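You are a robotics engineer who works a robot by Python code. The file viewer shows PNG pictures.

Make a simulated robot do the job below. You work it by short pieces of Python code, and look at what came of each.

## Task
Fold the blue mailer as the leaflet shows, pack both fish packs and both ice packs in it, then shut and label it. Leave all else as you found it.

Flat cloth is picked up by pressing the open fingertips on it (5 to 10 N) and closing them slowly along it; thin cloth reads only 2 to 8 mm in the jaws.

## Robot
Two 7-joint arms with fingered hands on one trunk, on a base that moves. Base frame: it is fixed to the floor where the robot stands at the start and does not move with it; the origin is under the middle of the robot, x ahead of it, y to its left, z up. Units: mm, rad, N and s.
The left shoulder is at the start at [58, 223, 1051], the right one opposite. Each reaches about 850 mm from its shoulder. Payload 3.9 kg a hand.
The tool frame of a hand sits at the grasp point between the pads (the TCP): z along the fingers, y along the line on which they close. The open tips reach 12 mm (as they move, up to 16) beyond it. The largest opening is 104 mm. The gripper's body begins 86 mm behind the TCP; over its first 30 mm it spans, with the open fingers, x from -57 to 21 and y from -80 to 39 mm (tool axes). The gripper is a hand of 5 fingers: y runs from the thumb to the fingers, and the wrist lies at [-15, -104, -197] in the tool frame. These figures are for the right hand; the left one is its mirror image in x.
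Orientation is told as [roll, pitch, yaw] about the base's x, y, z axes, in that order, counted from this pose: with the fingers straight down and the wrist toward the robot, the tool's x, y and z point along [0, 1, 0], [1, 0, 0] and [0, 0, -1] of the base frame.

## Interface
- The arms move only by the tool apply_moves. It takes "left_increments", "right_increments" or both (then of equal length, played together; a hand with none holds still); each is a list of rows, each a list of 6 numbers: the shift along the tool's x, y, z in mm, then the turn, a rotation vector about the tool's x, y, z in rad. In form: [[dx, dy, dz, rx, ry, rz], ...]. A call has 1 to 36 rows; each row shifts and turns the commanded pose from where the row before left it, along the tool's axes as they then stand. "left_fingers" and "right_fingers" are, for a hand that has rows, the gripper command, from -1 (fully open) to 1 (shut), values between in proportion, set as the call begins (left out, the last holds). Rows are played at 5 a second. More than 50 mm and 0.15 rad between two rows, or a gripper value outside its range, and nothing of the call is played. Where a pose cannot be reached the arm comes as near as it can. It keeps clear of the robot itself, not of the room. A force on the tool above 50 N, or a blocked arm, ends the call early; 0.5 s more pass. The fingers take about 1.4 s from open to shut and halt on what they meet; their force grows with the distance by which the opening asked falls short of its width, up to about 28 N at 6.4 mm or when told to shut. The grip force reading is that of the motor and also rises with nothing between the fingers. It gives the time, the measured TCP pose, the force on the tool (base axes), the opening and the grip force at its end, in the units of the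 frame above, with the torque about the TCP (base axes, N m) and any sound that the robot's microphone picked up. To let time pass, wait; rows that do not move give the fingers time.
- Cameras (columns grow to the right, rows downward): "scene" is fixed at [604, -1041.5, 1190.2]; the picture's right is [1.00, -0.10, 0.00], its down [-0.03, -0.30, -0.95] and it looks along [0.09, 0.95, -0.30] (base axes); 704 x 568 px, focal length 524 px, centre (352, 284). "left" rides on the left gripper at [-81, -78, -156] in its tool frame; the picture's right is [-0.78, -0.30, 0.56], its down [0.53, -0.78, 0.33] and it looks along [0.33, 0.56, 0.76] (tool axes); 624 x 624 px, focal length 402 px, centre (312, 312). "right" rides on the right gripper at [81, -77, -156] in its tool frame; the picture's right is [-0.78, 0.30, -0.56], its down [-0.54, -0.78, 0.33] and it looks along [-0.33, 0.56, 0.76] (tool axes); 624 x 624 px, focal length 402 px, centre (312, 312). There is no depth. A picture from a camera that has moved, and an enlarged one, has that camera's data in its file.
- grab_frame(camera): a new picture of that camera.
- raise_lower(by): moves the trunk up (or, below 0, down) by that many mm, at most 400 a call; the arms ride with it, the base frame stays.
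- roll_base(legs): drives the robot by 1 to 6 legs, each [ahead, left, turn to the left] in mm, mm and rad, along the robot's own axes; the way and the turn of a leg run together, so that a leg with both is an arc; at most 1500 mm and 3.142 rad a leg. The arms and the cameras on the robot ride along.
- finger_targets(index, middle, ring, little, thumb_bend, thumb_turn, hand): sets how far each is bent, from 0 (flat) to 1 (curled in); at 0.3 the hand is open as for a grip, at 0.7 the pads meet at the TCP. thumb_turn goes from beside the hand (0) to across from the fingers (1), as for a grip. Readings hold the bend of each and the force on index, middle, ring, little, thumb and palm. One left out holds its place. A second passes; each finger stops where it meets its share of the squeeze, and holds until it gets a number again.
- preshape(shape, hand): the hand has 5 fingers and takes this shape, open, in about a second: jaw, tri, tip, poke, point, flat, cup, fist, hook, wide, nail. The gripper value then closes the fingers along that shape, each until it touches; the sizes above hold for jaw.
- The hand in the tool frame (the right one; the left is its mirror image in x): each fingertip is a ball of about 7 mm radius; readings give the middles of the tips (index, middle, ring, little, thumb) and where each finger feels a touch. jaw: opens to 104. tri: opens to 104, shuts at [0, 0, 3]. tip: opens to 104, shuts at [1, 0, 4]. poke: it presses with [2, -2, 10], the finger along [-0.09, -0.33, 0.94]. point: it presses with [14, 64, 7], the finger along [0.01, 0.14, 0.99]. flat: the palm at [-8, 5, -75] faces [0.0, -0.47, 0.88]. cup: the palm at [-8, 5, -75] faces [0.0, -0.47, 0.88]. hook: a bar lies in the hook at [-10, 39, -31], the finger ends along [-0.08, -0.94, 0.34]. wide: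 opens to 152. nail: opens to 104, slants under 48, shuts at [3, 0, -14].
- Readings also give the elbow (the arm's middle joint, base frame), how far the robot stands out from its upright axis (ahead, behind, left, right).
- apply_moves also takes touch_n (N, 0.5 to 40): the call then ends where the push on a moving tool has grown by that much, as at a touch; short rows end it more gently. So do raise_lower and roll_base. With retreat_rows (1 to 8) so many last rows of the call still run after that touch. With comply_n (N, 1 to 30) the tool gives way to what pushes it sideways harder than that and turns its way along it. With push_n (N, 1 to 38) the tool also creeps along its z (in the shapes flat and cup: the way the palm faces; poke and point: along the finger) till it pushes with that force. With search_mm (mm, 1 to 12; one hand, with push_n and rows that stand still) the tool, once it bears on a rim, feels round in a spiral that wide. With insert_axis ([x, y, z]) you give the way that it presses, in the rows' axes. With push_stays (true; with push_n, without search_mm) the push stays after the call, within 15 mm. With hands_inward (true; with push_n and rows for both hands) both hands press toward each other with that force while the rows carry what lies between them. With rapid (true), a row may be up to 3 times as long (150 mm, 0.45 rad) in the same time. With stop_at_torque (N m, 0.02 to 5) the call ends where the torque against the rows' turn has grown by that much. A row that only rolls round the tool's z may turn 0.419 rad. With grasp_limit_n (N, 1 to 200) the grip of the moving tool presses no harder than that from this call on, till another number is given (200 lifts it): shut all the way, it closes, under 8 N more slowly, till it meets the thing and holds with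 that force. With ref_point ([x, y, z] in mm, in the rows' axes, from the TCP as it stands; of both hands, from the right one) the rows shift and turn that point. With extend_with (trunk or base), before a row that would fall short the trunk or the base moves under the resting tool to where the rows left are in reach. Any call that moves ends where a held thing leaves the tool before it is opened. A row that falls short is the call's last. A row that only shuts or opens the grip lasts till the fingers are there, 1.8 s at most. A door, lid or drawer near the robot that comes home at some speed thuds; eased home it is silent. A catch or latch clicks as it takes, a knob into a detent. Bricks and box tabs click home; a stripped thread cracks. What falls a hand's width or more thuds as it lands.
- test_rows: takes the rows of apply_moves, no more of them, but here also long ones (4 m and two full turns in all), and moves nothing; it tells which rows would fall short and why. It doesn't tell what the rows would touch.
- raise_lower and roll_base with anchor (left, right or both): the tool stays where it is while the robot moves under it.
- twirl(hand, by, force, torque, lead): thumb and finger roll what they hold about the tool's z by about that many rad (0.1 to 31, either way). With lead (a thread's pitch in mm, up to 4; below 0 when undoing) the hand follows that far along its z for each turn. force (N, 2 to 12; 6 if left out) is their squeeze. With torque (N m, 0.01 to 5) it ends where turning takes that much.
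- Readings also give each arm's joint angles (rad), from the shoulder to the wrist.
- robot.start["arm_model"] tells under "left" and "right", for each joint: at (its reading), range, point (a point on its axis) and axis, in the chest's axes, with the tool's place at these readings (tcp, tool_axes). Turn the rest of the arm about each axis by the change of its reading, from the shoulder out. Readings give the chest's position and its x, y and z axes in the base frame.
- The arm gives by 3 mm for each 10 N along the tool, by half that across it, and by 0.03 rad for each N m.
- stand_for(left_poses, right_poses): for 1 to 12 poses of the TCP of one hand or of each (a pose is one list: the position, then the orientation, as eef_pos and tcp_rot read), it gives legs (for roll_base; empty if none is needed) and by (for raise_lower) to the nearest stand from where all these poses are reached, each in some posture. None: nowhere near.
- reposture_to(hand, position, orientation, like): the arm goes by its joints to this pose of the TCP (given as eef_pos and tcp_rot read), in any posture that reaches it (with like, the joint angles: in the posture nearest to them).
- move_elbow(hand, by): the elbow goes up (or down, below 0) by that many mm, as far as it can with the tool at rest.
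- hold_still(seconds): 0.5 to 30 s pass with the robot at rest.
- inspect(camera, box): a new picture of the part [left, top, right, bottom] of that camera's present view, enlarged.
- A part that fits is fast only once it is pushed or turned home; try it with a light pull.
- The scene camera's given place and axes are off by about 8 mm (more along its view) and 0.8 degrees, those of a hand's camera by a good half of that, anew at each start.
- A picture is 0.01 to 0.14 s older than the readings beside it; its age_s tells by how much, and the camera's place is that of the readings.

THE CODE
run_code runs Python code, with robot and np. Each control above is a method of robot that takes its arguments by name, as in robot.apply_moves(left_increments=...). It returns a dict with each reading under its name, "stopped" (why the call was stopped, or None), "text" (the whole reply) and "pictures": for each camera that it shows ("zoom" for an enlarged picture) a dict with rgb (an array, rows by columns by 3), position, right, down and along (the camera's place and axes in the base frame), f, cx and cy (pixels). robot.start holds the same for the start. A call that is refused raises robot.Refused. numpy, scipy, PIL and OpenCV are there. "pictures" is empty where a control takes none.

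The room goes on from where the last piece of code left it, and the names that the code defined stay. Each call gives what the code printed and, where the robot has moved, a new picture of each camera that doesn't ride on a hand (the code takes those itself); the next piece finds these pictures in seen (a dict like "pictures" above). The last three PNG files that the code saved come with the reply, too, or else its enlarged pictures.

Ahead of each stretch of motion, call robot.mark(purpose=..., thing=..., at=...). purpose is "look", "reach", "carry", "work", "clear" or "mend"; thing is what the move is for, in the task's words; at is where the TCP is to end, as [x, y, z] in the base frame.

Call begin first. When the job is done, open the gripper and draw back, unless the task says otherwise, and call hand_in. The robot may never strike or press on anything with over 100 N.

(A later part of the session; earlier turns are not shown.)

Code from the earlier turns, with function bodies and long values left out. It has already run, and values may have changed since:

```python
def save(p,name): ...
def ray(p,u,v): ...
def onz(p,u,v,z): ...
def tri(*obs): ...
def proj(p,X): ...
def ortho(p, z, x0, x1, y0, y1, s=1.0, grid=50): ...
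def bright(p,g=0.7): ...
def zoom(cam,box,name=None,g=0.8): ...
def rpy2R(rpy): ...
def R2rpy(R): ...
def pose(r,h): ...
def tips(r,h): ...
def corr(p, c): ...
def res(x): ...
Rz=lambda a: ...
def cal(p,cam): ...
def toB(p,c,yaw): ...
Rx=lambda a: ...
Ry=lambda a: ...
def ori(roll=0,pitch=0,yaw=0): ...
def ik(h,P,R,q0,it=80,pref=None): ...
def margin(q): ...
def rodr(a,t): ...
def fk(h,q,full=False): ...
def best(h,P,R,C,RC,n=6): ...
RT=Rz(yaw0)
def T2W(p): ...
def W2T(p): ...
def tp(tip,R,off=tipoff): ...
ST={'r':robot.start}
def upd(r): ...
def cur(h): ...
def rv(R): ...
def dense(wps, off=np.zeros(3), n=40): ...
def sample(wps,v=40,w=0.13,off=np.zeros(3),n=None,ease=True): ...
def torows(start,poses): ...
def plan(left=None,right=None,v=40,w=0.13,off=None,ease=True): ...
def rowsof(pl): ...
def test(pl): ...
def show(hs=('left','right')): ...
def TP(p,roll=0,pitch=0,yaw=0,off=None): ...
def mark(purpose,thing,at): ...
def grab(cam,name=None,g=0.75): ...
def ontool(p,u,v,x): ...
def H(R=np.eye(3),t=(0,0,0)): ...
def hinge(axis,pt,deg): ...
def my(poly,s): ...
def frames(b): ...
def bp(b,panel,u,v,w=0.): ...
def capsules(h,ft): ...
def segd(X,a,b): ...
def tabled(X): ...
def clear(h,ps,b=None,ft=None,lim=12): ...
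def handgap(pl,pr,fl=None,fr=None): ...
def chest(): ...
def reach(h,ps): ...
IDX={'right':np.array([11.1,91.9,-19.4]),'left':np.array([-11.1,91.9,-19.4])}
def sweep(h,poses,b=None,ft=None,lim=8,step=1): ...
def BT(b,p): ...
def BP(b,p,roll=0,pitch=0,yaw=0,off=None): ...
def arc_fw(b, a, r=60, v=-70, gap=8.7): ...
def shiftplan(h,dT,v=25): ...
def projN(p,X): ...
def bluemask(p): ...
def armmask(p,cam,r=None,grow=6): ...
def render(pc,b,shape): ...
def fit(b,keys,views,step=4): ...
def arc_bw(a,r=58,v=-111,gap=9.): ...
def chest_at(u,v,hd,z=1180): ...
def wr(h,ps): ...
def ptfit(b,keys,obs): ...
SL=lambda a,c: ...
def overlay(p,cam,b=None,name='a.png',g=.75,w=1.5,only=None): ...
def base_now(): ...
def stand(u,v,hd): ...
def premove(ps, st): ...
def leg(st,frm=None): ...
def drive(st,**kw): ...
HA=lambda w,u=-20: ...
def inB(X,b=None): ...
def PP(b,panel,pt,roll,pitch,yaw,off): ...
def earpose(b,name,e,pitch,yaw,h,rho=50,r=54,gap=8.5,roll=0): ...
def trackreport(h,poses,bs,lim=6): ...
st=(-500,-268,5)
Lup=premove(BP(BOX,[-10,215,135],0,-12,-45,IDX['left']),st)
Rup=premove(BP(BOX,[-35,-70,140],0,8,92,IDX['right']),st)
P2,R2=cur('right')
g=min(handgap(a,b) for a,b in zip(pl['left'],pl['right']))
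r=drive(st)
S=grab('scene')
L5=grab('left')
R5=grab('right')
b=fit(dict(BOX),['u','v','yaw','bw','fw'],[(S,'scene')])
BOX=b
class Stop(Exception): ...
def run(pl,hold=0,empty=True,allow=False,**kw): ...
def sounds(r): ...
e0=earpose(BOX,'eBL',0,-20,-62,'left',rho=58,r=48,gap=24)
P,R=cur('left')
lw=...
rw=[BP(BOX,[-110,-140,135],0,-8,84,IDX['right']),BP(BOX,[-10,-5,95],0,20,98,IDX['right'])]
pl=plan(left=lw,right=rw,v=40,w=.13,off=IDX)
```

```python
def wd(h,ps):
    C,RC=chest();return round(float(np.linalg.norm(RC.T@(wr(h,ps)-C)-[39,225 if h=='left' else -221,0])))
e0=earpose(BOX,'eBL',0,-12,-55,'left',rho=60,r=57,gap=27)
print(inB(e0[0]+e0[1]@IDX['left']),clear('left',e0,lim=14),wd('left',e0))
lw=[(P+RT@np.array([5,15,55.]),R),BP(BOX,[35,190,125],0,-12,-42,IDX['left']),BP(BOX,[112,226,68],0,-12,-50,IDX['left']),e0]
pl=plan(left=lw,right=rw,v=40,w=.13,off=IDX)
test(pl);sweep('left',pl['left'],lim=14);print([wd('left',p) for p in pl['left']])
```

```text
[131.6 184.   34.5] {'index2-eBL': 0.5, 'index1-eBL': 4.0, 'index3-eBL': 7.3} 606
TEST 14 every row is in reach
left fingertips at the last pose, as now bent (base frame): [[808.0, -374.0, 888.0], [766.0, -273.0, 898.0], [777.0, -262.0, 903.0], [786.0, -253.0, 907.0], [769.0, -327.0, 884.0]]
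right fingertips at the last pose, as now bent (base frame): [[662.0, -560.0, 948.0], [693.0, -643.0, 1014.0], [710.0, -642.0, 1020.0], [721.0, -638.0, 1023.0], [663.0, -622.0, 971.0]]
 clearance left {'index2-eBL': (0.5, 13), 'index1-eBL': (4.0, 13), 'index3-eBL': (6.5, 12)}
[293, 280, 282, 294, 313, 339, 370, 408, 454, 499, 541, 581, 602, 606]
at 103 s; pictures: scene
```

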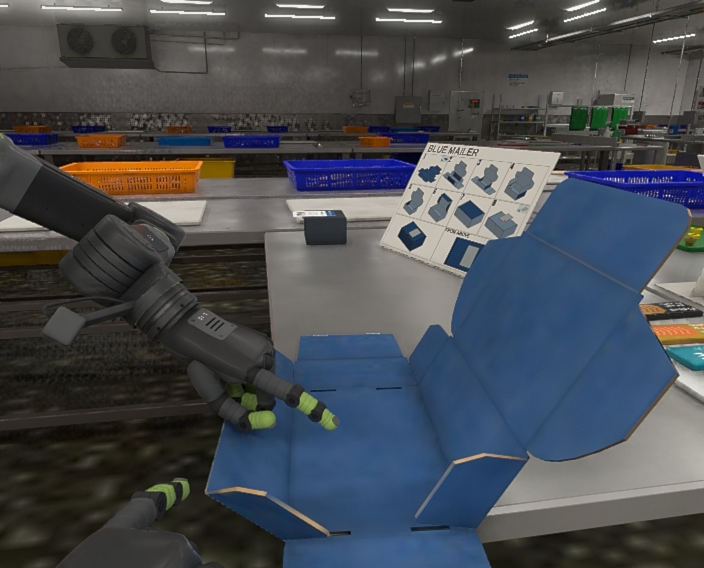

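```python
mark('reach','left back ear of the blue mailer',e0[0])
r=run(pl);show();print(inB(tips(r,'left')[0]))
pw=[BP(BOX,[110,177,39],0,-13,-68,IDX['left']),BP(BOX,[58,182,40],0,-13,-76,IDX['left'])]
pl=plan(left=pw,v=12,w=.1,off=IDX);test(pl);print([wd('left',p) for p in pl['left']])
mark('carry','blue mailer',pw[-1][0])
r=run(pl);show(['left']);print(inB(tips(r,'left')[0]))
S=grab('scene');L5=grab('left');R5=grab('right')
b=fit(dict(BOX,u=-32,v=-231,yaw=5),['u','v','yaw'],[(S,'scene')],6)
overlay(S,'scene',b,'a.png');overlay(L5,'left',b,'b.png');overlay(R5,'right',b,'c.png')
```

```text
left T [101.9  30.4 -10.1] rpy [  0.2 -12.3 -60.3] F [-0.3  0.4 -0.8] w 45.9 ff [0.0, 0.1, 0.0, 0.1, 0.0, 0.0] q [ 1.15  0.58 -1.09  0.74  1.99 -1.08 -1.32]
right T [ -10.8 -320.2  103.5] rpy [ 0.1 20.1 92.8] F [-0.4  0.   0.4] w 50.6 ff [0.0, 0.0, 0.0, 0.0, 0.0, 0.0] q [ 1.14  0.37 -0.86  1.52 -1.9   1.79  2.54]
t 107.0 stopped: None
[131.7 182.4  34.7]
TEST 7 every row is in reach
left fingertips at the last pose, as now bent (base frame): [[734.0, -373.0, 894.0], [732.0, -263.0, 902.0], [746.0, -256.0, 907.0], [758.0, -253.0, 911.0], [715.0, -315.0, 889.0]]
[609, 622, 632, 630, 626, 622, 620]
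left T [59.4 45.2 -6.8] rpy [ -0.2 -12.9 -80.4] F [-0.2  0.9 -0.7] w 47.8 ff [0.2, 0.0, 0.1, 0.1, 0.0, 0.1] q [ 1.19  0.53 -1.05  0.54  2.01 -1.45 -1.68]
t 108.9 stopped: None
[ 58.2 183.9  42. ]
fit {'u': -32.0, 'v': -233.1, 'yaw': 4.9} 3783
at 109 s; pictures: scene, a.png, b.png, c.png
```

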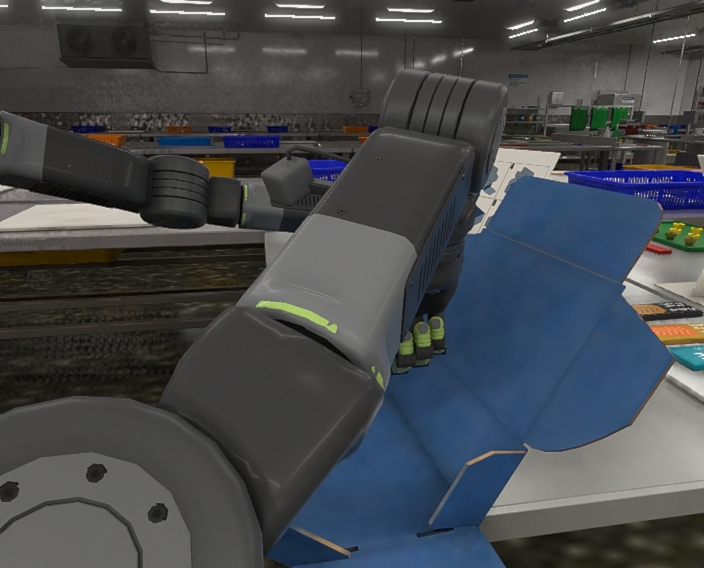

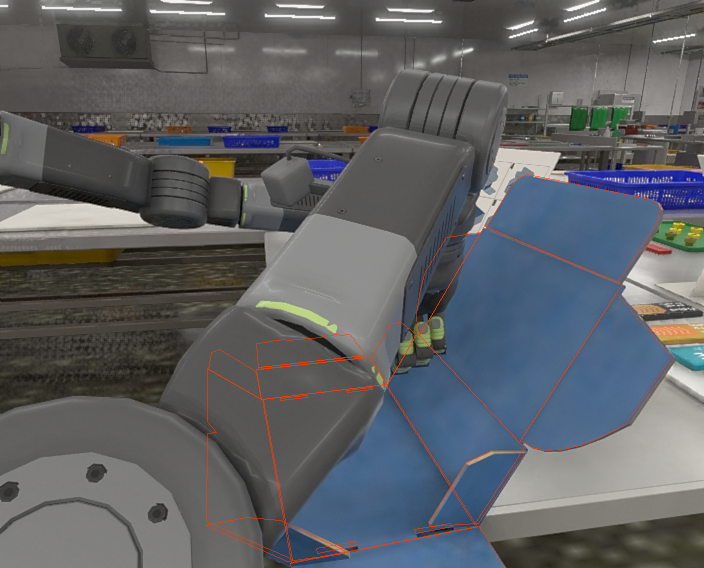

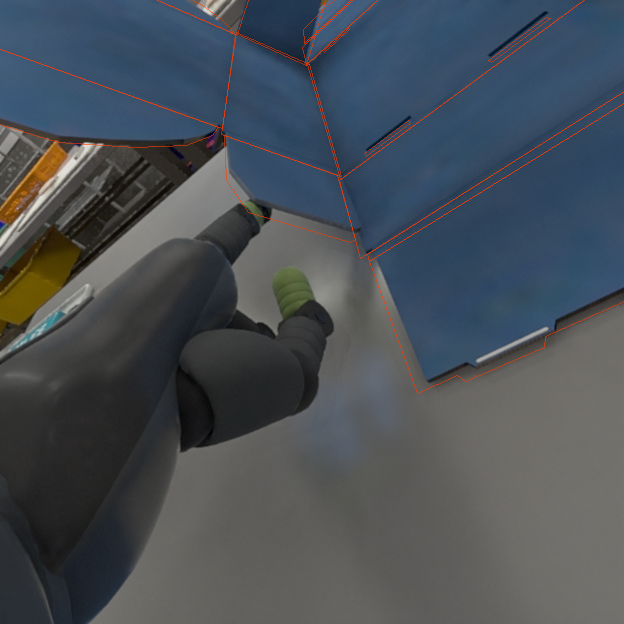

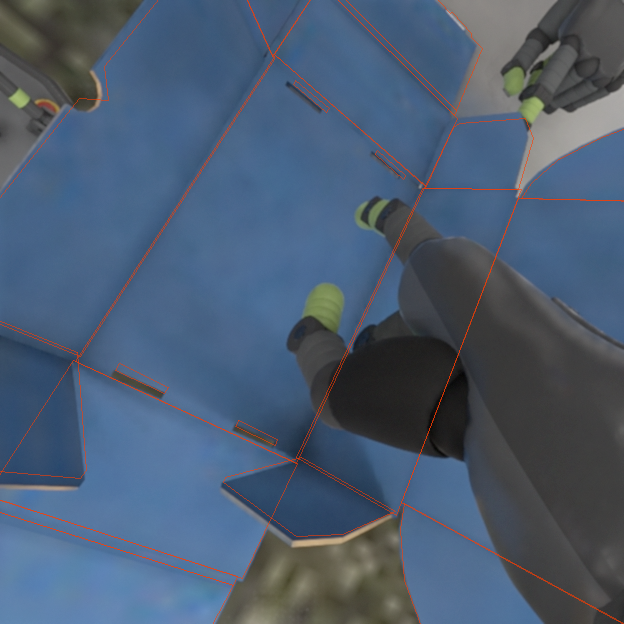

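```python
b=ptfit(b,['u','v','yaw'],[(R5,'right','base',SL(-1,-1),(138,385)),(R5,'right','base',SL(1,-1),(254,437)),(R5,'right','base',SL(-1,1),(304,97)),(R5,'right','base',SL(1,1),(385,165)),(L5,'left','base',SL(1,1),(389,134)),(L5,'left','base',SL(-1,1),(518,35)),(L5,'left','iL',(73.7,294.5,1.5),(427,380))])
BOX=b
print('left wall front edge',[W2T(bp(BOX,n,-75,v)).round(0) for n,v in (('oL',200),('iL',250),('iL',290))], 'CoM',W2T(bp(BOX,'base',45,0)).round(0))
HR=lambda w:BP(BOX,[14,-5,w],0,20,92,IDX['right'])
for bb in ({},dict(fw=137,eFR=5),dict(bw=90),dict(eBL=130)): print(bb,clear('right',HR(6),dict(BOX,**bb),lim=14))
es=(0,20,50,80,105,125);pit=(-13,-13,-13,-12,-11,-10);yw=(-84,-84,-82,-76,-70,-66)
arc=[earpose(BOX,'eBL',e,p,y,'left',r=r_,rho=52) for e,p,y,r_ in zip(es,pit,yw,(50,47,43,41,41,42))]
for ps,e in zip(arc,es): print(inB(ps[0]+ps[1]@IDX['left']),clear('left',ps,dict(BOX,eBL=e),lim=8),handgap(ps,HR(6)),wd('left',ps))
test(plan(left=arc,v=14,w=.1,off=IDX));test(plan(right=[HR(14)],off=IDX))
```

```text
ptfit {'u': -33.8, 'v': -237.3, 'yaw': 5.4} [-0.  0. -0.  1.  2.  2.  2.  2.  2. -0.  3. -0.  0.  1.]
left wall front edge [array([-127.,  -45.,   -2.]), array([-132.,    5.,   -2.]), array([-136.,   44.,   -2.])] CoM [  11. -233.   -2.]
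{} {'index3-base': -0.8, 'index3-table': 1.8}
{'fw': 137, 'eFR': 5} {'index3-base': -0.8, 'index3-table': 1.8}
{'bw': 90} {'wrist-dR': -16.8, 'wrist-lid': -15.1, 'wrist-tk': -12.6, 'palm-lid': -7.1, 'palm-bw': -3.3, 'little1-lid': -2.6, 'little1-bw': -1.9, 'index3-base': -0.8, 'flange-dR': 1.4, 'flange-lid': 1.6, 'index3-table': 1.8, 'palm-dR': 3.2, 'little2-bw': 3.9, 'little3-bw': 5.5, 'little3-lid': 5.9, 'little2-lid': 9.7, 'ring1-bw': 13.5, 'ring1-lid': 13.5, 'flange-tk': 14.0}
{'eBL': 130} {'index3-base': -0.8, 'index3-table': 1.8}
[112.1 176.   37.6] {'index2-eBL': -9.0, 'index3-eBL': -7.7, 'index1-eBL': 5.4} (193.2, 'index3', 'index2') 607
[ 94.7 175.8  44. ] {'index2-eBL': -5.0, 'index3-eBL': -3.5, 'index1-eBL': 4.1} (186.2, 'index3', 'index2') 589
[ 71.4 163.9  52.7] {'index3-eBL': -1.1, 'index2-eBL': 2.4} (168.3, 'index3', 'index2') 555
[ 57.  141.4  58.5] {'index3-eBL': -0.6} (144.3, 'index3', 'index2') 509
[ 54.7 118.8  59.8] {'index3-eBL': 0.0} (123.1, 'index3', 'index2') 477
[ 59.5 101.1  58.3] {'index3-eBL': 0.6} (108.4, 'index3', 'index2') 463
TEST 11 every row is in reach
left fingertips at the last pose, as now bent (base frame): [[696.0, -466.0, 915.0], [655.0, -363.0, 927.0], [665.0, -353.0, 932.0], [675.0, -345.0, 936.0], [657.0, -418.0, 912.0]]
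TEST 4 every row is in reach
right fingertips at the last pose, as now bent (base frame): [[671.0, -578.0, 868.0], [709.0, -658.0, 934.0], [725.0, -656.0, 939.0], [736.0, -651.0, 943.0], [677.0, -640.0, 891.0]]
at 109 s; pictures: scene
```

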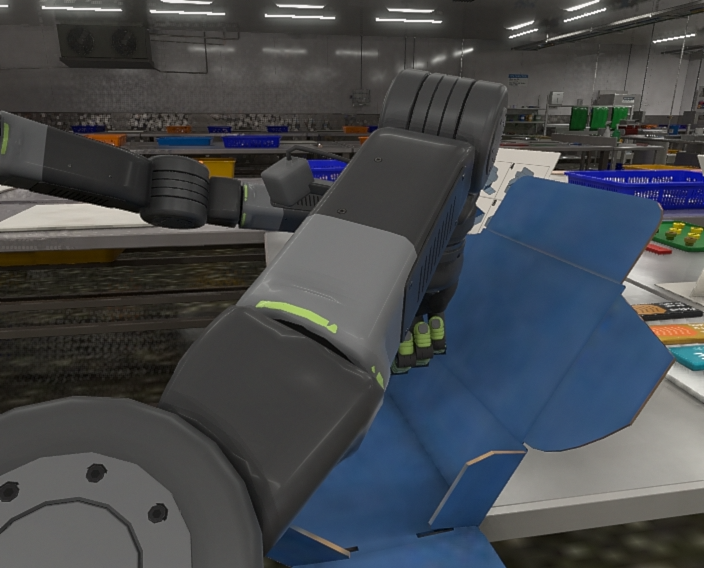

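```python
HR=lambda w:BP(BOX,[10,-5,w],0,20,92,IDX['right'])
def press(h,n,rows=4,stay=True):
    P,R=cur(h);ax=[float(x) for x in R.T@np.array([0,0,-1.])]
    r=upd(robot.apply_moves(**{h+'_increments':[[0]*6]*rows},push_n=n,push_stays=stay,insert_axis=ax));sounds(r);return r
mark('reach','base panel of the blue mailer',HR(6)[0])
r=run(plan(right=[HR(11)],off=IDX,v=30))
r=press('right',13);show(['right']);print(inB(tips(r,'right')[0]),r['right_fingertips'][0],r.get('right_touch'))
```

```text
right T [   4.5 -339.4   11.8] rpy [-0.  18.2 97.3] F [ 0.4 -3.9  8.6] w 51.0 ff [8.8, 0.0, 0.1, 0.0, 0.1, 0.1] q [ 1.01  0.41 -0.9   1.41 -1.94  1.61  2.3 ]
t 111.8 stopped: None
[13.5 -6.3  4.2] [11.6, 96.8, -23.8] [[11.8, 97.9, -20.2], None, None, None, None]
at 112 s; pictures: scene
```

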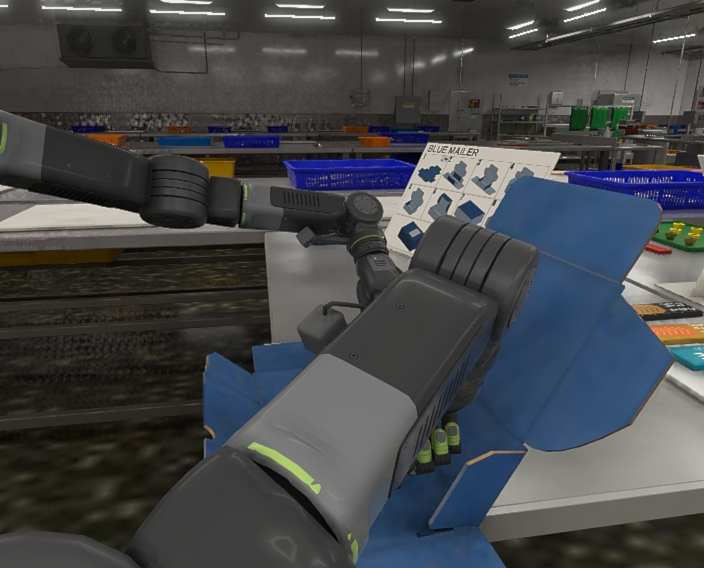

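```python
es=(20,50,80,105,122);pit=(-13,-13,-12,-11,-10);yw=(-84,-82,-76,-70,-66)
arc=[earpose(BOX,'eBL',e,p,y,'left',r=r_,rho=52) for e,p,y,r_ in zip(es,pit,yw,(47,43,41,41,42))]
back=[earpose(BOX,'eBL',85,-12,-68,'left',r=40,rho=56,gap=10),BP(BOX,[35,190,70],0,-14,-62,IDX['left'])]
mark('work','left back ear of the blue mailer',arc[-1][0])
r=run(plan(left=arc,v=14,w=.1,off=IDX));show();Sa=grab('scene');Ra=grab('right');La=grab('left')
mark('clear','left back ear of the blue mailer',back[-1][0])
r=run(plan(left=back,v=20,w=.1,off=IDX));show()
S=grab('scene');L5=grab('left');R5=grab('right')
b=fit(dict(BOX,eBL=60),['bw'],[(S,'scene')])
overlay(La,'left',dict(b,eBL=120),'a.png');overlay(L5,'left',b,'b.png');overlay(R5,'right',b,'c.png')
```

```text
left T [-19.1 -41.9  18.7] rpy [  0.  -10.3 -60.8] F [-0.9  1.   0.6] w 50.9 ff [0.6, 0.0, 0.1, 0.0, 0.0, 0.1] q [ 1.    0.92 -1.13  1.61  1.74 -0.85 -0.74]
right T [   6.3 -338.2    6.5] rpy [-0.1 17.5 97.2] F [ 0.7 -2.3 11.4] w 54.4 ff [11.7, 0.0, 0.0, 0.0, 0.0, 0.0] q [ 1.    0.41 -0.9   1.4  -1.94  1.59  2.28]
t 115.3 stopped: None
left T [-54.   33.4  23.9] rpy [  0.  -13.6 -56.6] F [0.6 0.2 0.7] w 46.2 ff [0.0, 0.1, 0.0, 0.0, 0.0, 0.0] q [ 0.87  1.15 -1.05  1.68  1.95 -0.78 -0.93]
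right T [   5.3 -335.8    2.8] rpy [-0.1 17.2 97.2] F [ 0.4  0.2 14.1] w 57.4 ff [13.6, 0.1, 0.0, 0.1, 0.1, 0.0] q [ 1.    0.41 -0.9   1.39 -1.94  1.58  2.28]
t 117.2 stopped: None
fit {'bw': 50.7} 9406
at 117 s; pictures: scene, a.png, b.png, c.png
```

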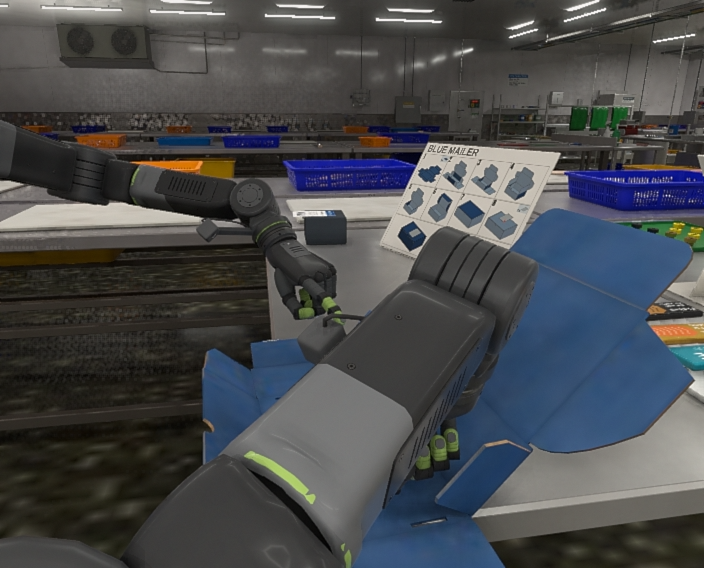

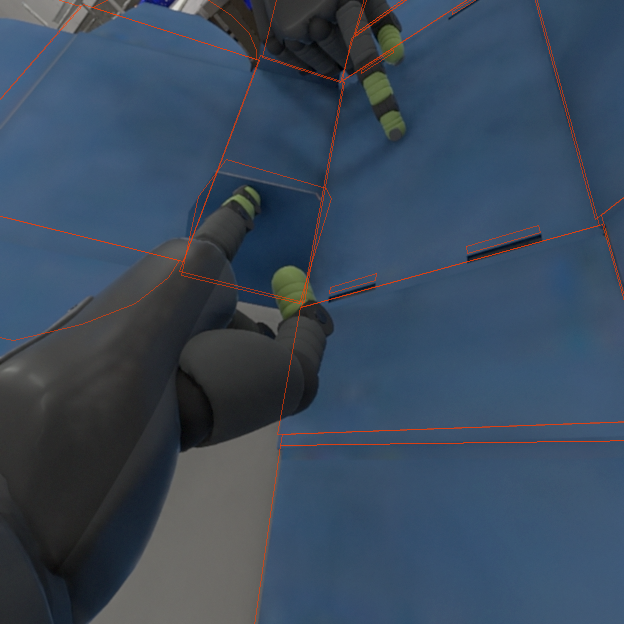

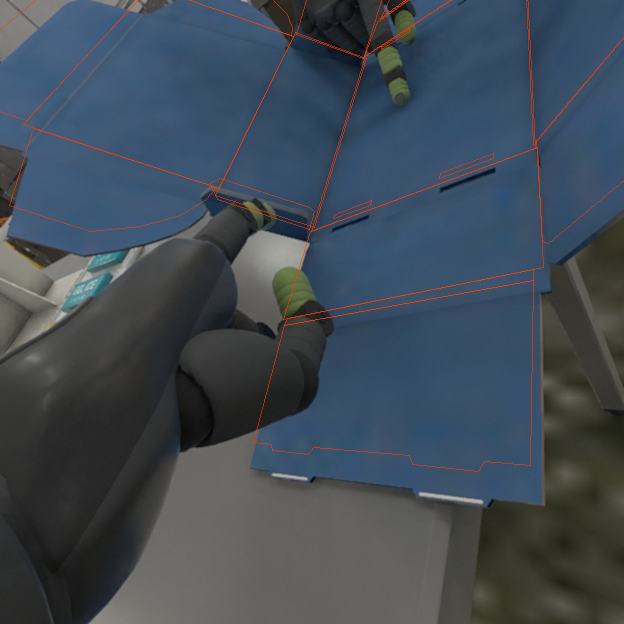

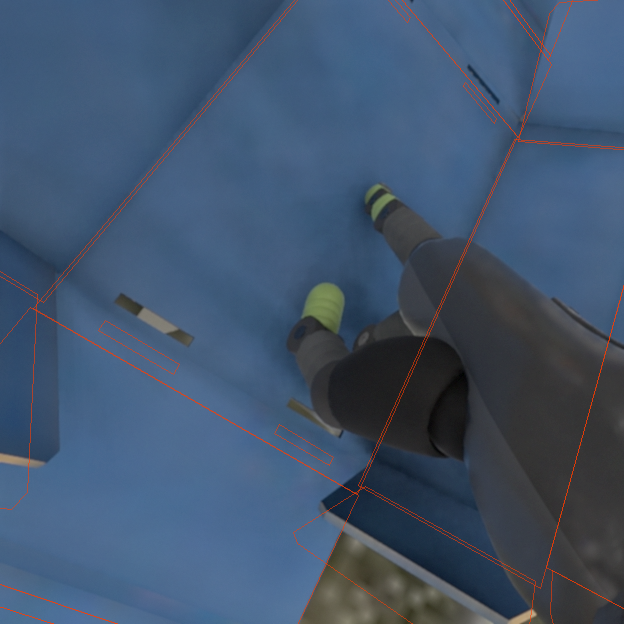

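```python
b=ptfit(b,['u','v','yaw'],[(R5,'right','base',SL(-1,-1),(155,320)),(R5,'right','base',SL(1,1),(483,83)),(L5,'left','base',SL(1,1),(351,222)),(L5,'left','base',SL(-1,1),(468,179)),(L5,'left','iL',(73.7,294.5,1.5),(251,467)),(L5,'left','iL',(-73.7,294.5,1.5),(543,503))])
b=fit(b,['bw','lid'],[(S,'scene')]);BOX=b
overlay(S,'scene',b,'a.png');overlay(L5,'left',b,'b.png');overlay(R5,'right',b,'c.png')
r=ST['r'];print(r['right_fingertips'],r['right_bend'],r.get('right_touch'),inB(tips(r,'right')[0]),clear('right',cur('right'),lim=14))
print('left wall front edge',[W2T(bp(BOX,n,-75,v)).round(0) for n,v in (('oL',200),('iL',250),('iL',290))])
```

```text
ptfit {'u': -37.2, 'v': -225.2, 'yaw': 5.6} [ 0.  1.  2.  5.  1. -0.  2. -0. -0. -1.  0.  2.]
fit {'bw': 50.1, 'lid': -4.3} 4673
[[12.6, 101.8, -31.9], [-9.6, -6.7, -57.3], [-24.8, -9.8, -63.3], [-36.7, -9.7, -67.0], [19.2, 30.1, -25.6]] [0.0, 1.0, 1.0, 1.0, 0.99, 0.86] [[13.2, 103.6, -27.7], None, None, None, None] [15.9 -7.9  3.1] {'index3-base': -3.7, 'index3-table': -0.9, 'thumb3-base': 10.6, 'index2-base': 11.0, 'thumb3-table': 13.3, 'index2-table': 13.7}
left wall front edge [array([-131.,  -33.,   -2.]), array([-136.,   16.,   -2.]), array([-140.,   56.,   -2.])]
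at 117 s; pictures: a.png, b.png, c.png
```

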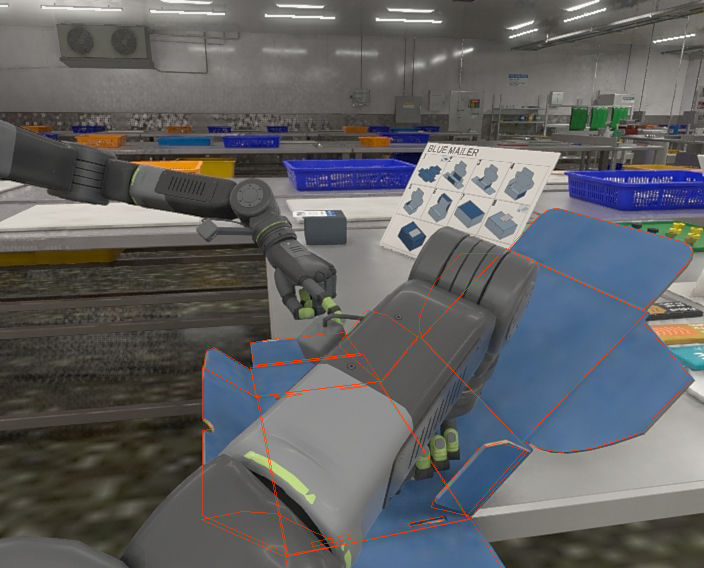

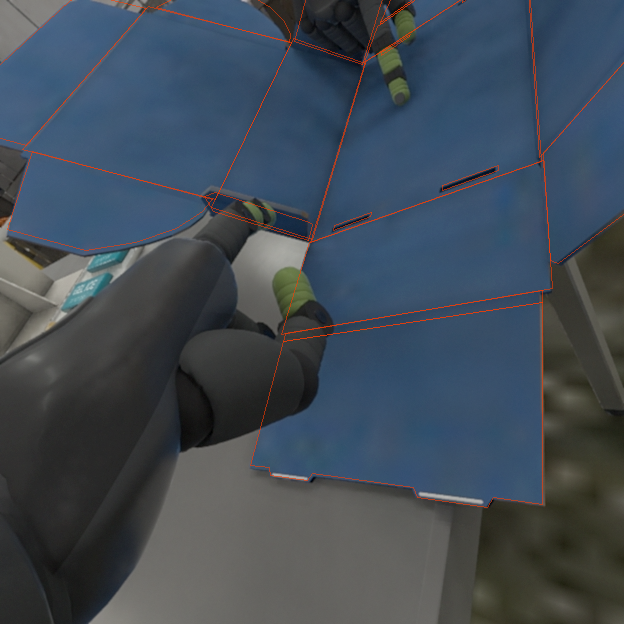

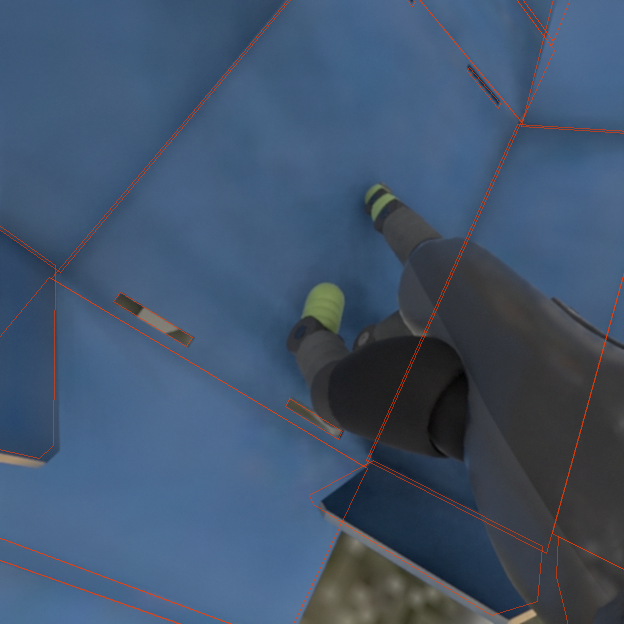

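```python
BOX['eBL']=60
angs=(26,45,70,95,118,134,143);pit=(-42,-42,-38,-28,-14,-4,0);yw=(-42,-42,-42,-40,-38,-36,-35)
arc=[BP(BOX,arc_fw(BOX,a,r=50,v=52,gap=8),0,p,y,IDX['left']) for a,p,y in zip(angs,pit,yw)]
for ps,a in zip(arc,angs): print(inB(ps[0]+ps[1]@IDX['left']),clear('left',ps,dict(BOX,fw=min(max(a-3,39),137)),lim=8),handgap(ps,cur('right')),wd('left',ps))
app=[BP(BOX,[-70,205,105],0,-24,-56,IDX['left']),BP(BOX,[-175,150,62],0,-40,-48,IDX['left']),BP(BOX,[-158,80,14],0,-44,-43,IDX['left']),arc[0]]
p1=sample([cur('left')]+app,40,.13,IDX['left']);p2=sample(arc,11,.1,IDX['left'])
print([wd('left',p) for p in p1]);test({'left':p1+p2});sweep('left',p1,lim=14);print(clear('right',cur('right'),dict(BOX,fw=138,eFR=5),lim=14))
```

```text
[-128.4   52.    13. ] {} (142.9, 'index3', 'index3') 350
[-121.   52.   28.] {'index3-fw': -2.4, 'index2-fw': 0.4, 'index1-fw': 7.4} (137.7, 'index3', 'index3') 339
[-104.6   52.    42.5] {'index3-fw': -2.5, 'index2-fw': 4.2} (125.9, 'index3', 'index2') 318
[-83.6  52.   48.8] {'index3-fw': -2.6, 'index2-fw': 7.3} (109.5, 'index3', 'index2') 286
[-63.6  52.   46.2] {'index3-fw': -2.6} (93.2, 'index3', 'index2') 267
[-51.   52.   39.8] {'index3-fw': -2.7} (82.6, 'index3', 'index2') 273
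[-44.9  52.   34.8] {'index3-fw': -5.1} (77.2, 'index3', 'index3') 282
[434, 399, 367, 341, 322, 311, 314, 326, 344, 349, 350]
TEST 23 every row is in reach
left fingertips at the last pose, as now bent (base frame): [[595.0, -518.0, 888.0], [511.0, -455.0, 920.0], [516.0, -440.0, 926.0], [521.0, -429.0, 930.0], [538.0, -498.0, 897.0]]
 clearance left {'index3-fw': (11.4, 10), 'index2-fw': (13.8, 10)}
{'index3-base': -3.7, 'index3-table': -0.9, 'thumb3-base': 10.6, 'index2-base': 11.0, 'thumb3-table': 13.3, 'index2-table': 13.7}
at 117 s; pictures: scene
```

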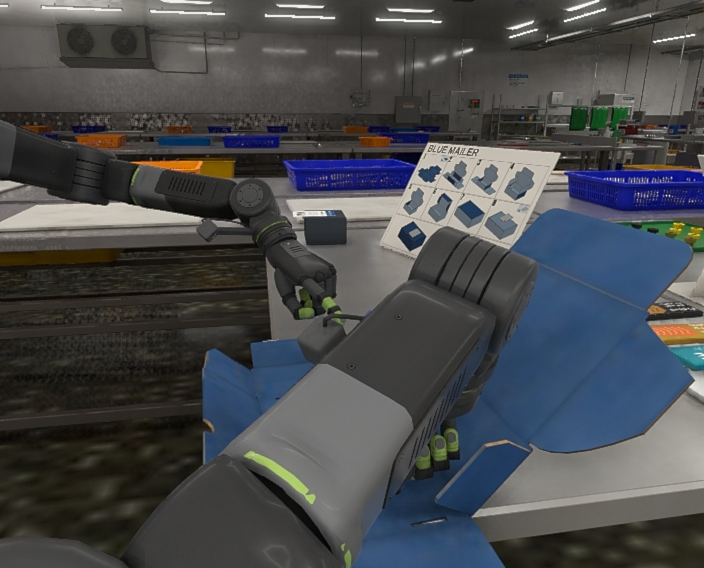

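```python
mark('reach','front wall of the blue mailer',arc[0][0]);r=run({'left':p1})
mark('work','front wall of the blue mailer',arc[-1][0]);r=run(plan(left=arc[1:5],v=11,w=.1,off=IDX));show();print(r.get('left_touch'),r['left_fingertips'][0],inB(tips(r,'left')[0]),inB(tips(r,'right')[0]))
S=grab('scene');L5=grab('left');R5=grab('right');b=dict(BOX,fw=113)
overlay(S,'scene',b,'a.png');overlay(L5,'left',b,'b.png');overlay(R5,'right',b,'c.png')
```

```text
left T [-175.3 -124.3   -1.1] rpy [  0.4 -15.6 -32.7] F [-5.9  0.   4.5] w 46.2 ff [6.6, 0.0, 0.0, 0.0, 0.1, 0.1] q [-0.18  0.23 -0.14  2.41  0.51 -1.27 -0.3 ]
right T [   5.8 -336.6    3.9] rpy [-0.5 17.  95.8] F [ 6.3  1.6 12.5] w 55.4 ff [13.3, 0.0, 0.1, 0.2, 0.0, 0.0] q [ 0.99  0.41 -0.9   1.4  -1.95  1.58  2.3 ]
t 123.4 stopped: None
[[-8.1, 103.7, -22.8], None, None, None, None] [-12.2, 96.0, -23.7] [-67.6  50.8  47.4] [ 20.2 -10.6   3.5]
at 124 s; pictures: scene, a.png, b.png, c.png
```

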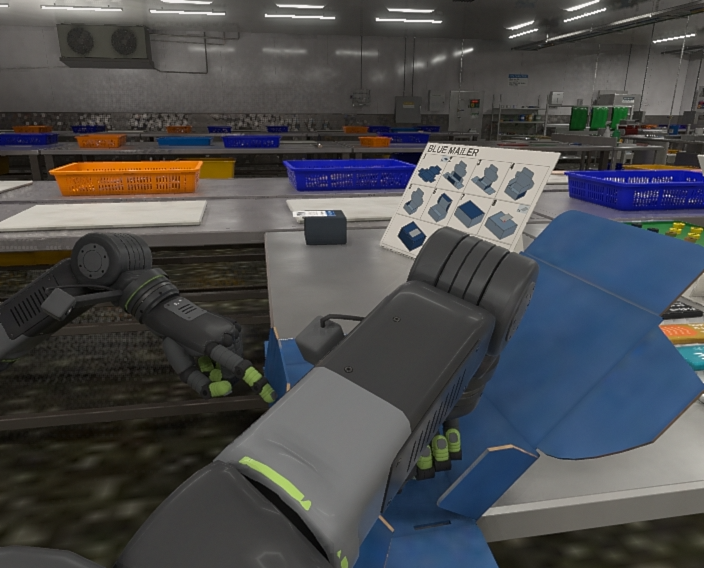

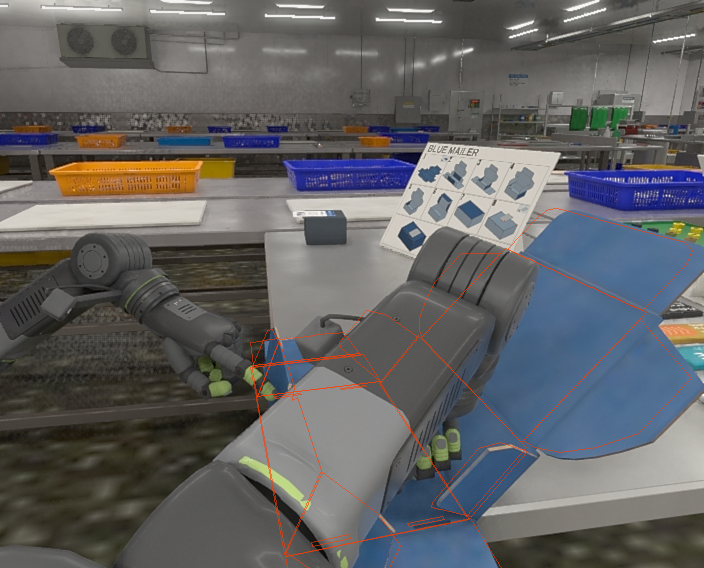

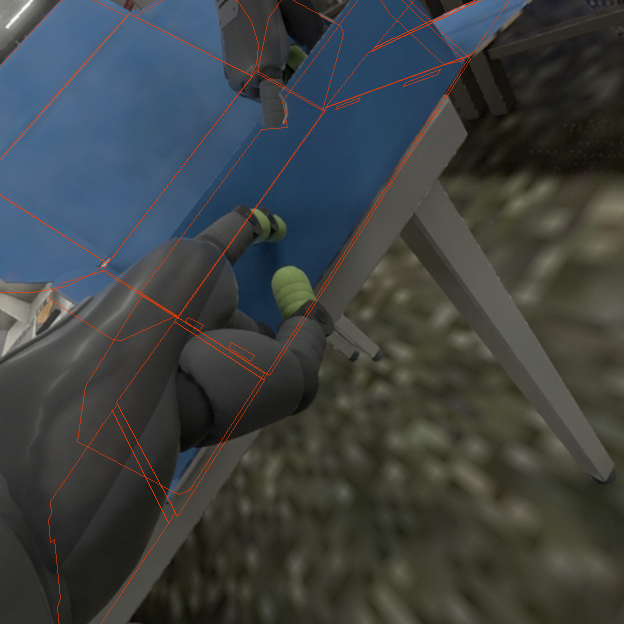

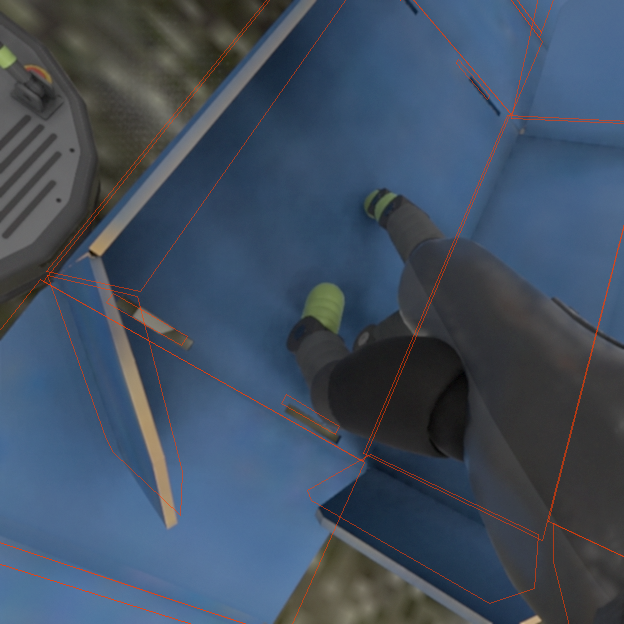

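```python
b=ptfit(dict(BOX,fw=105),['u','v','yaw','fw'],[(R5,'right','base',SL(1,1),(485,95)),(R5,'right','base',(58.6,-120.6,1.5),(190,346)) if False else (R5,'right','base',(-26,-120.6,1.5),(190,346)),(R5,'right','base',(26,-120.6,1.5),(287,407)),(R5,'right','bw',(81,124,1.5),(521,132)),(R5,'right','fw',(-160.5,-124,0),(95,253))]);BOX=b
angs=(122,134,144);pit=(-8,-1,3);yw=(-38,-36,-35)
arc=[BP(BOX,arc_fw(BOX,a,r=54,v=50,gap=7),0,p,y,IDX['left']) for a,p,y in zip(angs,pit,yw)]
for ps,a in zip(arc,angs): print(inB(ps[0]+ps[1]@IDX['left']),clear('left',ps,dict(BOX,fw=min(a-6,137)),lim=8),handgap(ps,cur('right')))
r=run(plan(left=arc,v=8,w=.08,off=IDX));show();print(r.get('left_touch'),r['left_fingertips'][0],inB(tips(r,'left')[0]),inB(tips(r,'right')[0]))
S=grab('scene');L5=grab('left');R5=grab('right');b=dict(BOX,fw=133,eFR=20)
overlay(S,'scene',b,'a.png');overlay(L5,'left',b,'b.png');overlay(R5,'right',b,'c.png')
```

```text
ptfit {'u': -29.7, 'v': -225.6, 'yaw': 3.5, 'fw': 101.0} [-1.  1.  1. -1.  0. -0. -3.  0. -0.  0.]
[-57.3  50.   47.8] {'index3-fw': -6.6, 'index2-fw': 4.5} (84.7, 'index3', 'index2')
[-47.5  50.   42. ] {'index3-fw': -6.5, 'index2-fw': 5.5} (76.5, 'index3', 'index2')
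[-40.4  50.   35.7] {'index3-fw': -6.6, 'index2-fw': 5.3} (70.7, 'index3', 'index2')
left T [-151.7 -115.2   17.3] rpy [ -0.3   1.9 -31.9] F [-17.    3.9   9.4] w 47.8 ff [19.3, 0.0, 0.0, 0.0, 0.0, 0.0] q [ 0.2   0.24 -0.26  2.29  0.47 -1.75 -0.09]
right T [   8.2 -338.1    9. ] rpy [-0.9 16.9 94.9] F [11.1 -2.1 14.6] w 50.6 ff [14.6, 0.0, 0.0, 0.0, 0.1, 0.0] q [ 1.    0.41 -0.89  1.4  -1.95  1.58  2.31]
t 125.7 stopped: None
[[-8.8, 106.6, -26.0], None, None, None, None] [-13.5, 98.0, -28.9] [-42.1  49.5  43. ] [ 22.2 -16.9   2.6]
at 126 s; pictures: scene, a.png, b.png, c.png
```

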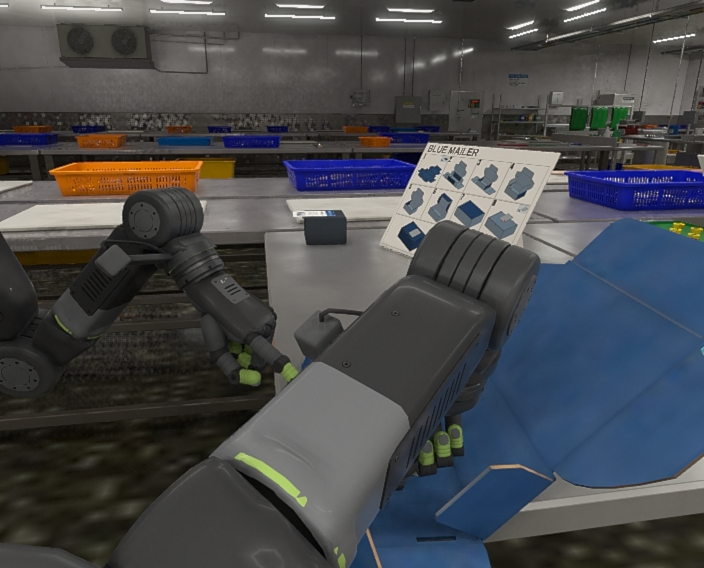

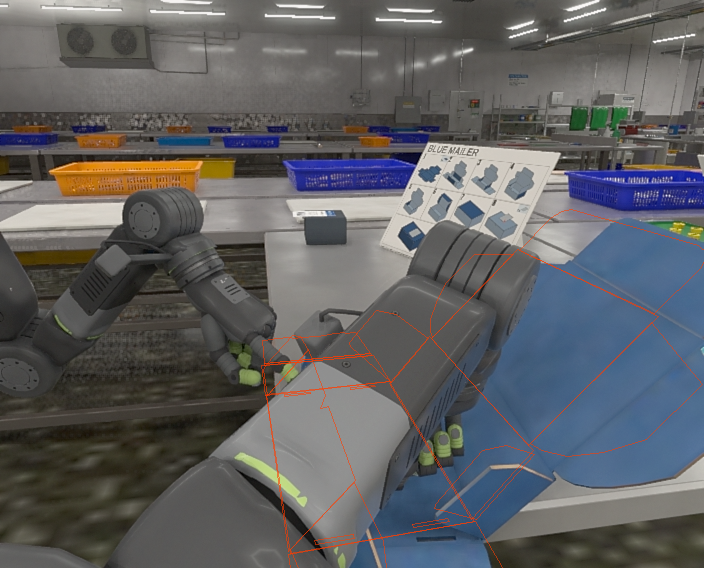

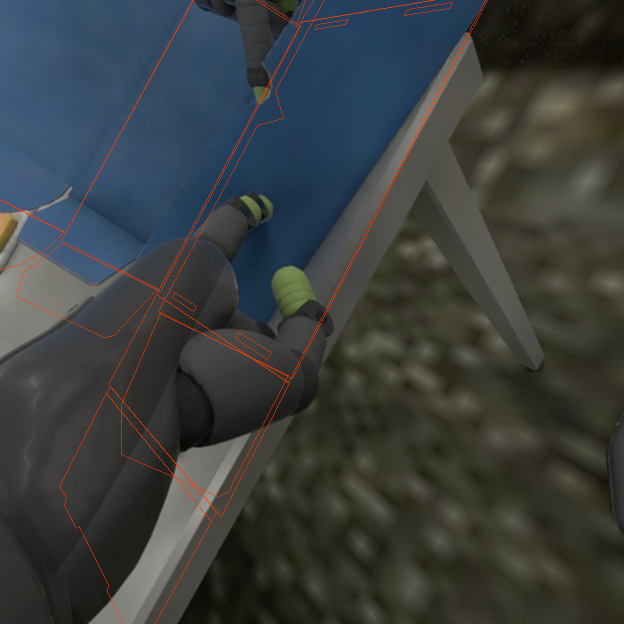

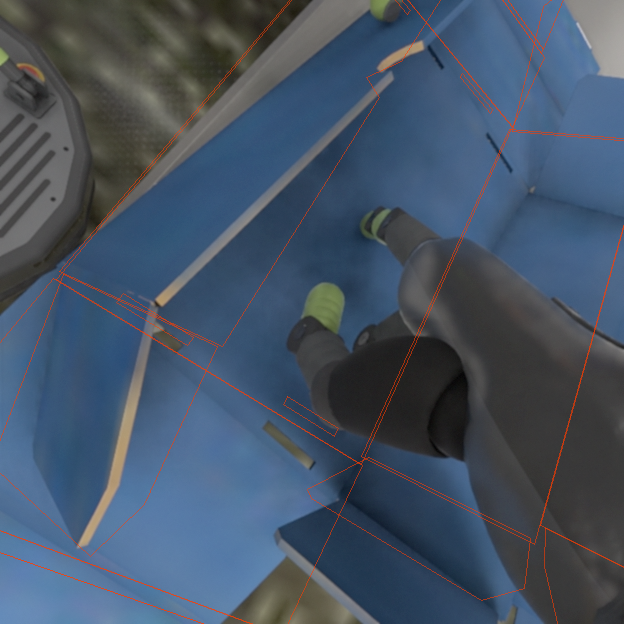

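```python
b=ptfit(dict(BOX,fw=116,yaw=-4),['u','v','yaw','fw'],[(R5,'right','base',SL(1,1),(499,152)),(R5,'right','base',SL(1,-1),(289,445)),(R5,'right','bw',(81,124,1.5),(532,190)),(R5,'right','fw',(-160.5,-124,0),(159,302)),(R5,'right','fw',(-160.5,-11,0),(390,76))]);BOX=b
angs=(100,75,45);pit=(-6,-18,-30)
arc=[BP(BOX,arc_fw(BOX,a,r=r_,v=v,gap=g),0,p,-35,IDX['left']) for a,p,r_,v,g in zip(angs,pit,(52,52,58),(50,56,75),(9,11,18))]
pl=plan(left=arc,v=14,w=.1,off=IDX);test(pl)
mark('clear','front wall of the blue mailer',arc[-1][0])
r=run(pl);show();print(inB(tips(r,'left')[0]),inB(tips(r,'right')[0]))
S=grab('scene');L5=grab('left');R5=grab('right');b=dict(BOX,fw=60)
overlay(S,'scene',b,'a.png');overlay(L5,'left',b,'b.png');overlay(R5,'right',b,'c.png')
```

```text
ptfit {'u': -12.4, 'v': -235.1, 'yaw': -6.2, 'fw': 115.8} [ 1. -0.  0. -1. -2.  0. -1.  0.  2. -0.]
TEST 9 every row is in reach
left fingertips at the last pose, as now bent (base frame): [[548.0, -493.0, 877.0], [476.0, -411.0, 854.0], [481.0, -396.0, 858.0], [487.0, -386.0, 862.0], [499.0, -463.0, 854.0]]
left T [-182.6  -91.7  -44.8] rpy [ -0.6 -27.6 -40.3] F [ 0.1  1.5 -0.1] w 45.9 ff [0.0, 0.0, 0.0, 0.1, 0.0, 0.1] q [-0.36  0.34  0.04  2.2   1.08 -0.9  -0.82]
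right T [   5.  -336.9    8.5] rpy [-0.3 17.3 96.5] F [ 2.6 -1.  13.7] w 51.5 ff [13.3, 0.0, 0.0, 0.0, 0.0, 0.0] q [ 1.    0.41 -0.9   1.4  -1.94  1.59  2.3 ]
t 128.0 stopped: None
[-129.9   72.6   20.8] [-2.4 -5.6  2.4]
at 128 s; pictures: scene, a.png, b.png, c.png
```

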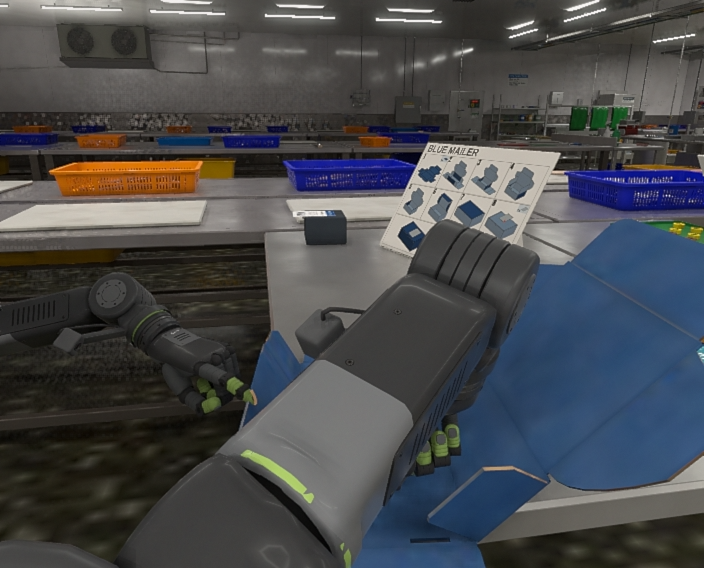

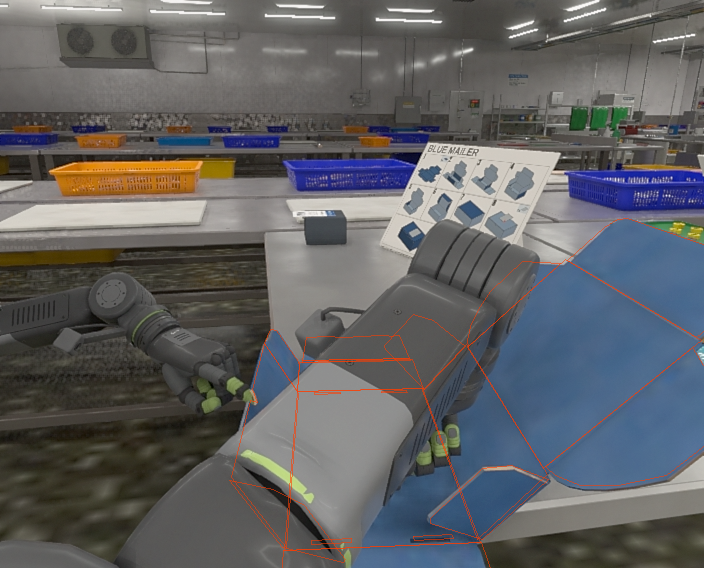

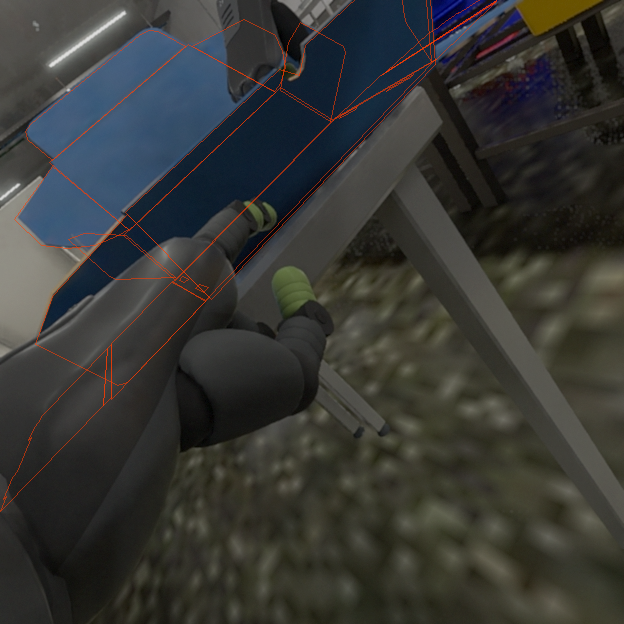

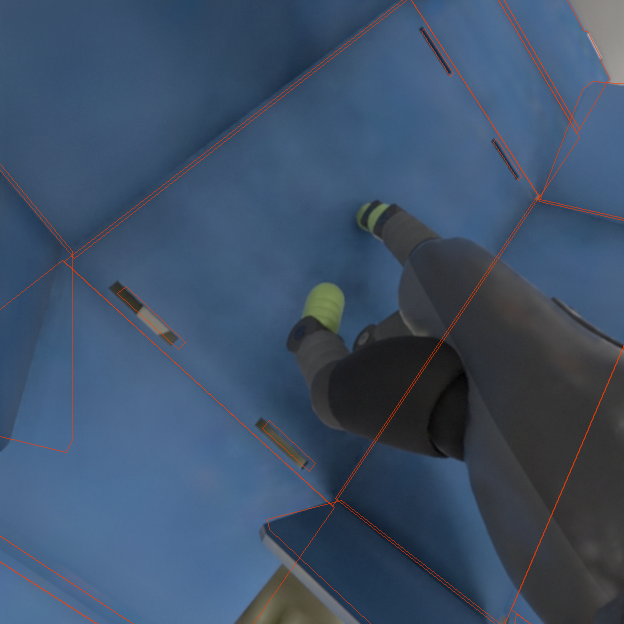

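```python
b=ptfit(dict(BOX,fw=60,eFR=22),['u','v','yaw'],[(R5,'right','base',SL(1,1),(505,159)),(R5,'right','base',SL(-1,1),(435,51)),(R5,'right','base',SL(1,-1),(281,444)),(R5,'right','base',SL(-1,-1),(143,313))]);BOX=b
hook=BP(BOX,[-88,160,38],0,18,-78,IDX['left'])
print(clear('left',hook,lim=16),wd('left',hook))
lw=[BP(BOX,[-160,112,58],0,-18,-50,IDX['left']),BP(BOX,[-122,150,98],0,5,-68,IDX['left']),BP(BOX,[-88,160,75],0,16,-77,IDX['left']),hook]
P,R=cur('right')
pl=plan(left=lw,right=[(P+np.array([0,0,32.]),R)],v=36,w=.13,off=IDX);test(pl);sweep('left',pl['left'],lim=14);print([wd('left',p) for p in pl['left']],min(handgap(a,b) for a,b in zip(pl['left'],pl['right'])))
```

```text
ptfit {'u': -16.0, 'v': -236.2, 'yaw': -6.7} [ 0. -0.  0. -0.  0. -0. -0.  0.]
{'index3-eFL': 3.3, 'thumb3-eFL': 9.3, 'index2-eFL': 10.1} 451
TEST 11 every row is in reach
left fingertips at the last pose, as now bent (base frame): [[591.0, -407.0, 889.0], [598.0, -317.0, 952.0], [613.0, -314.0, 958.0], [625.0, -313.0, 962.0], [576.0, -355.0, 917.0]]
right fingertips at the last pose, as now bent (base frame): [[670.0, -578.0, 877.0], [706.0, -657.0, 944.0], [722.0, -655.0, 950.0], [733.0, -650.0, 953.0], [674.0, -639.0, 901.0]]
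 clearance left {'index3-eFL': (3.3, 10), 'thumb3-eFL': (9.3, 10), 'index2-eFL': (10.1, 10)}
[318, 314, 320, 327, 339, 358, 382, 408, 438, 448, 451] (149.1, 'index3', 'index3')
at 128 s; pictures: scene
```

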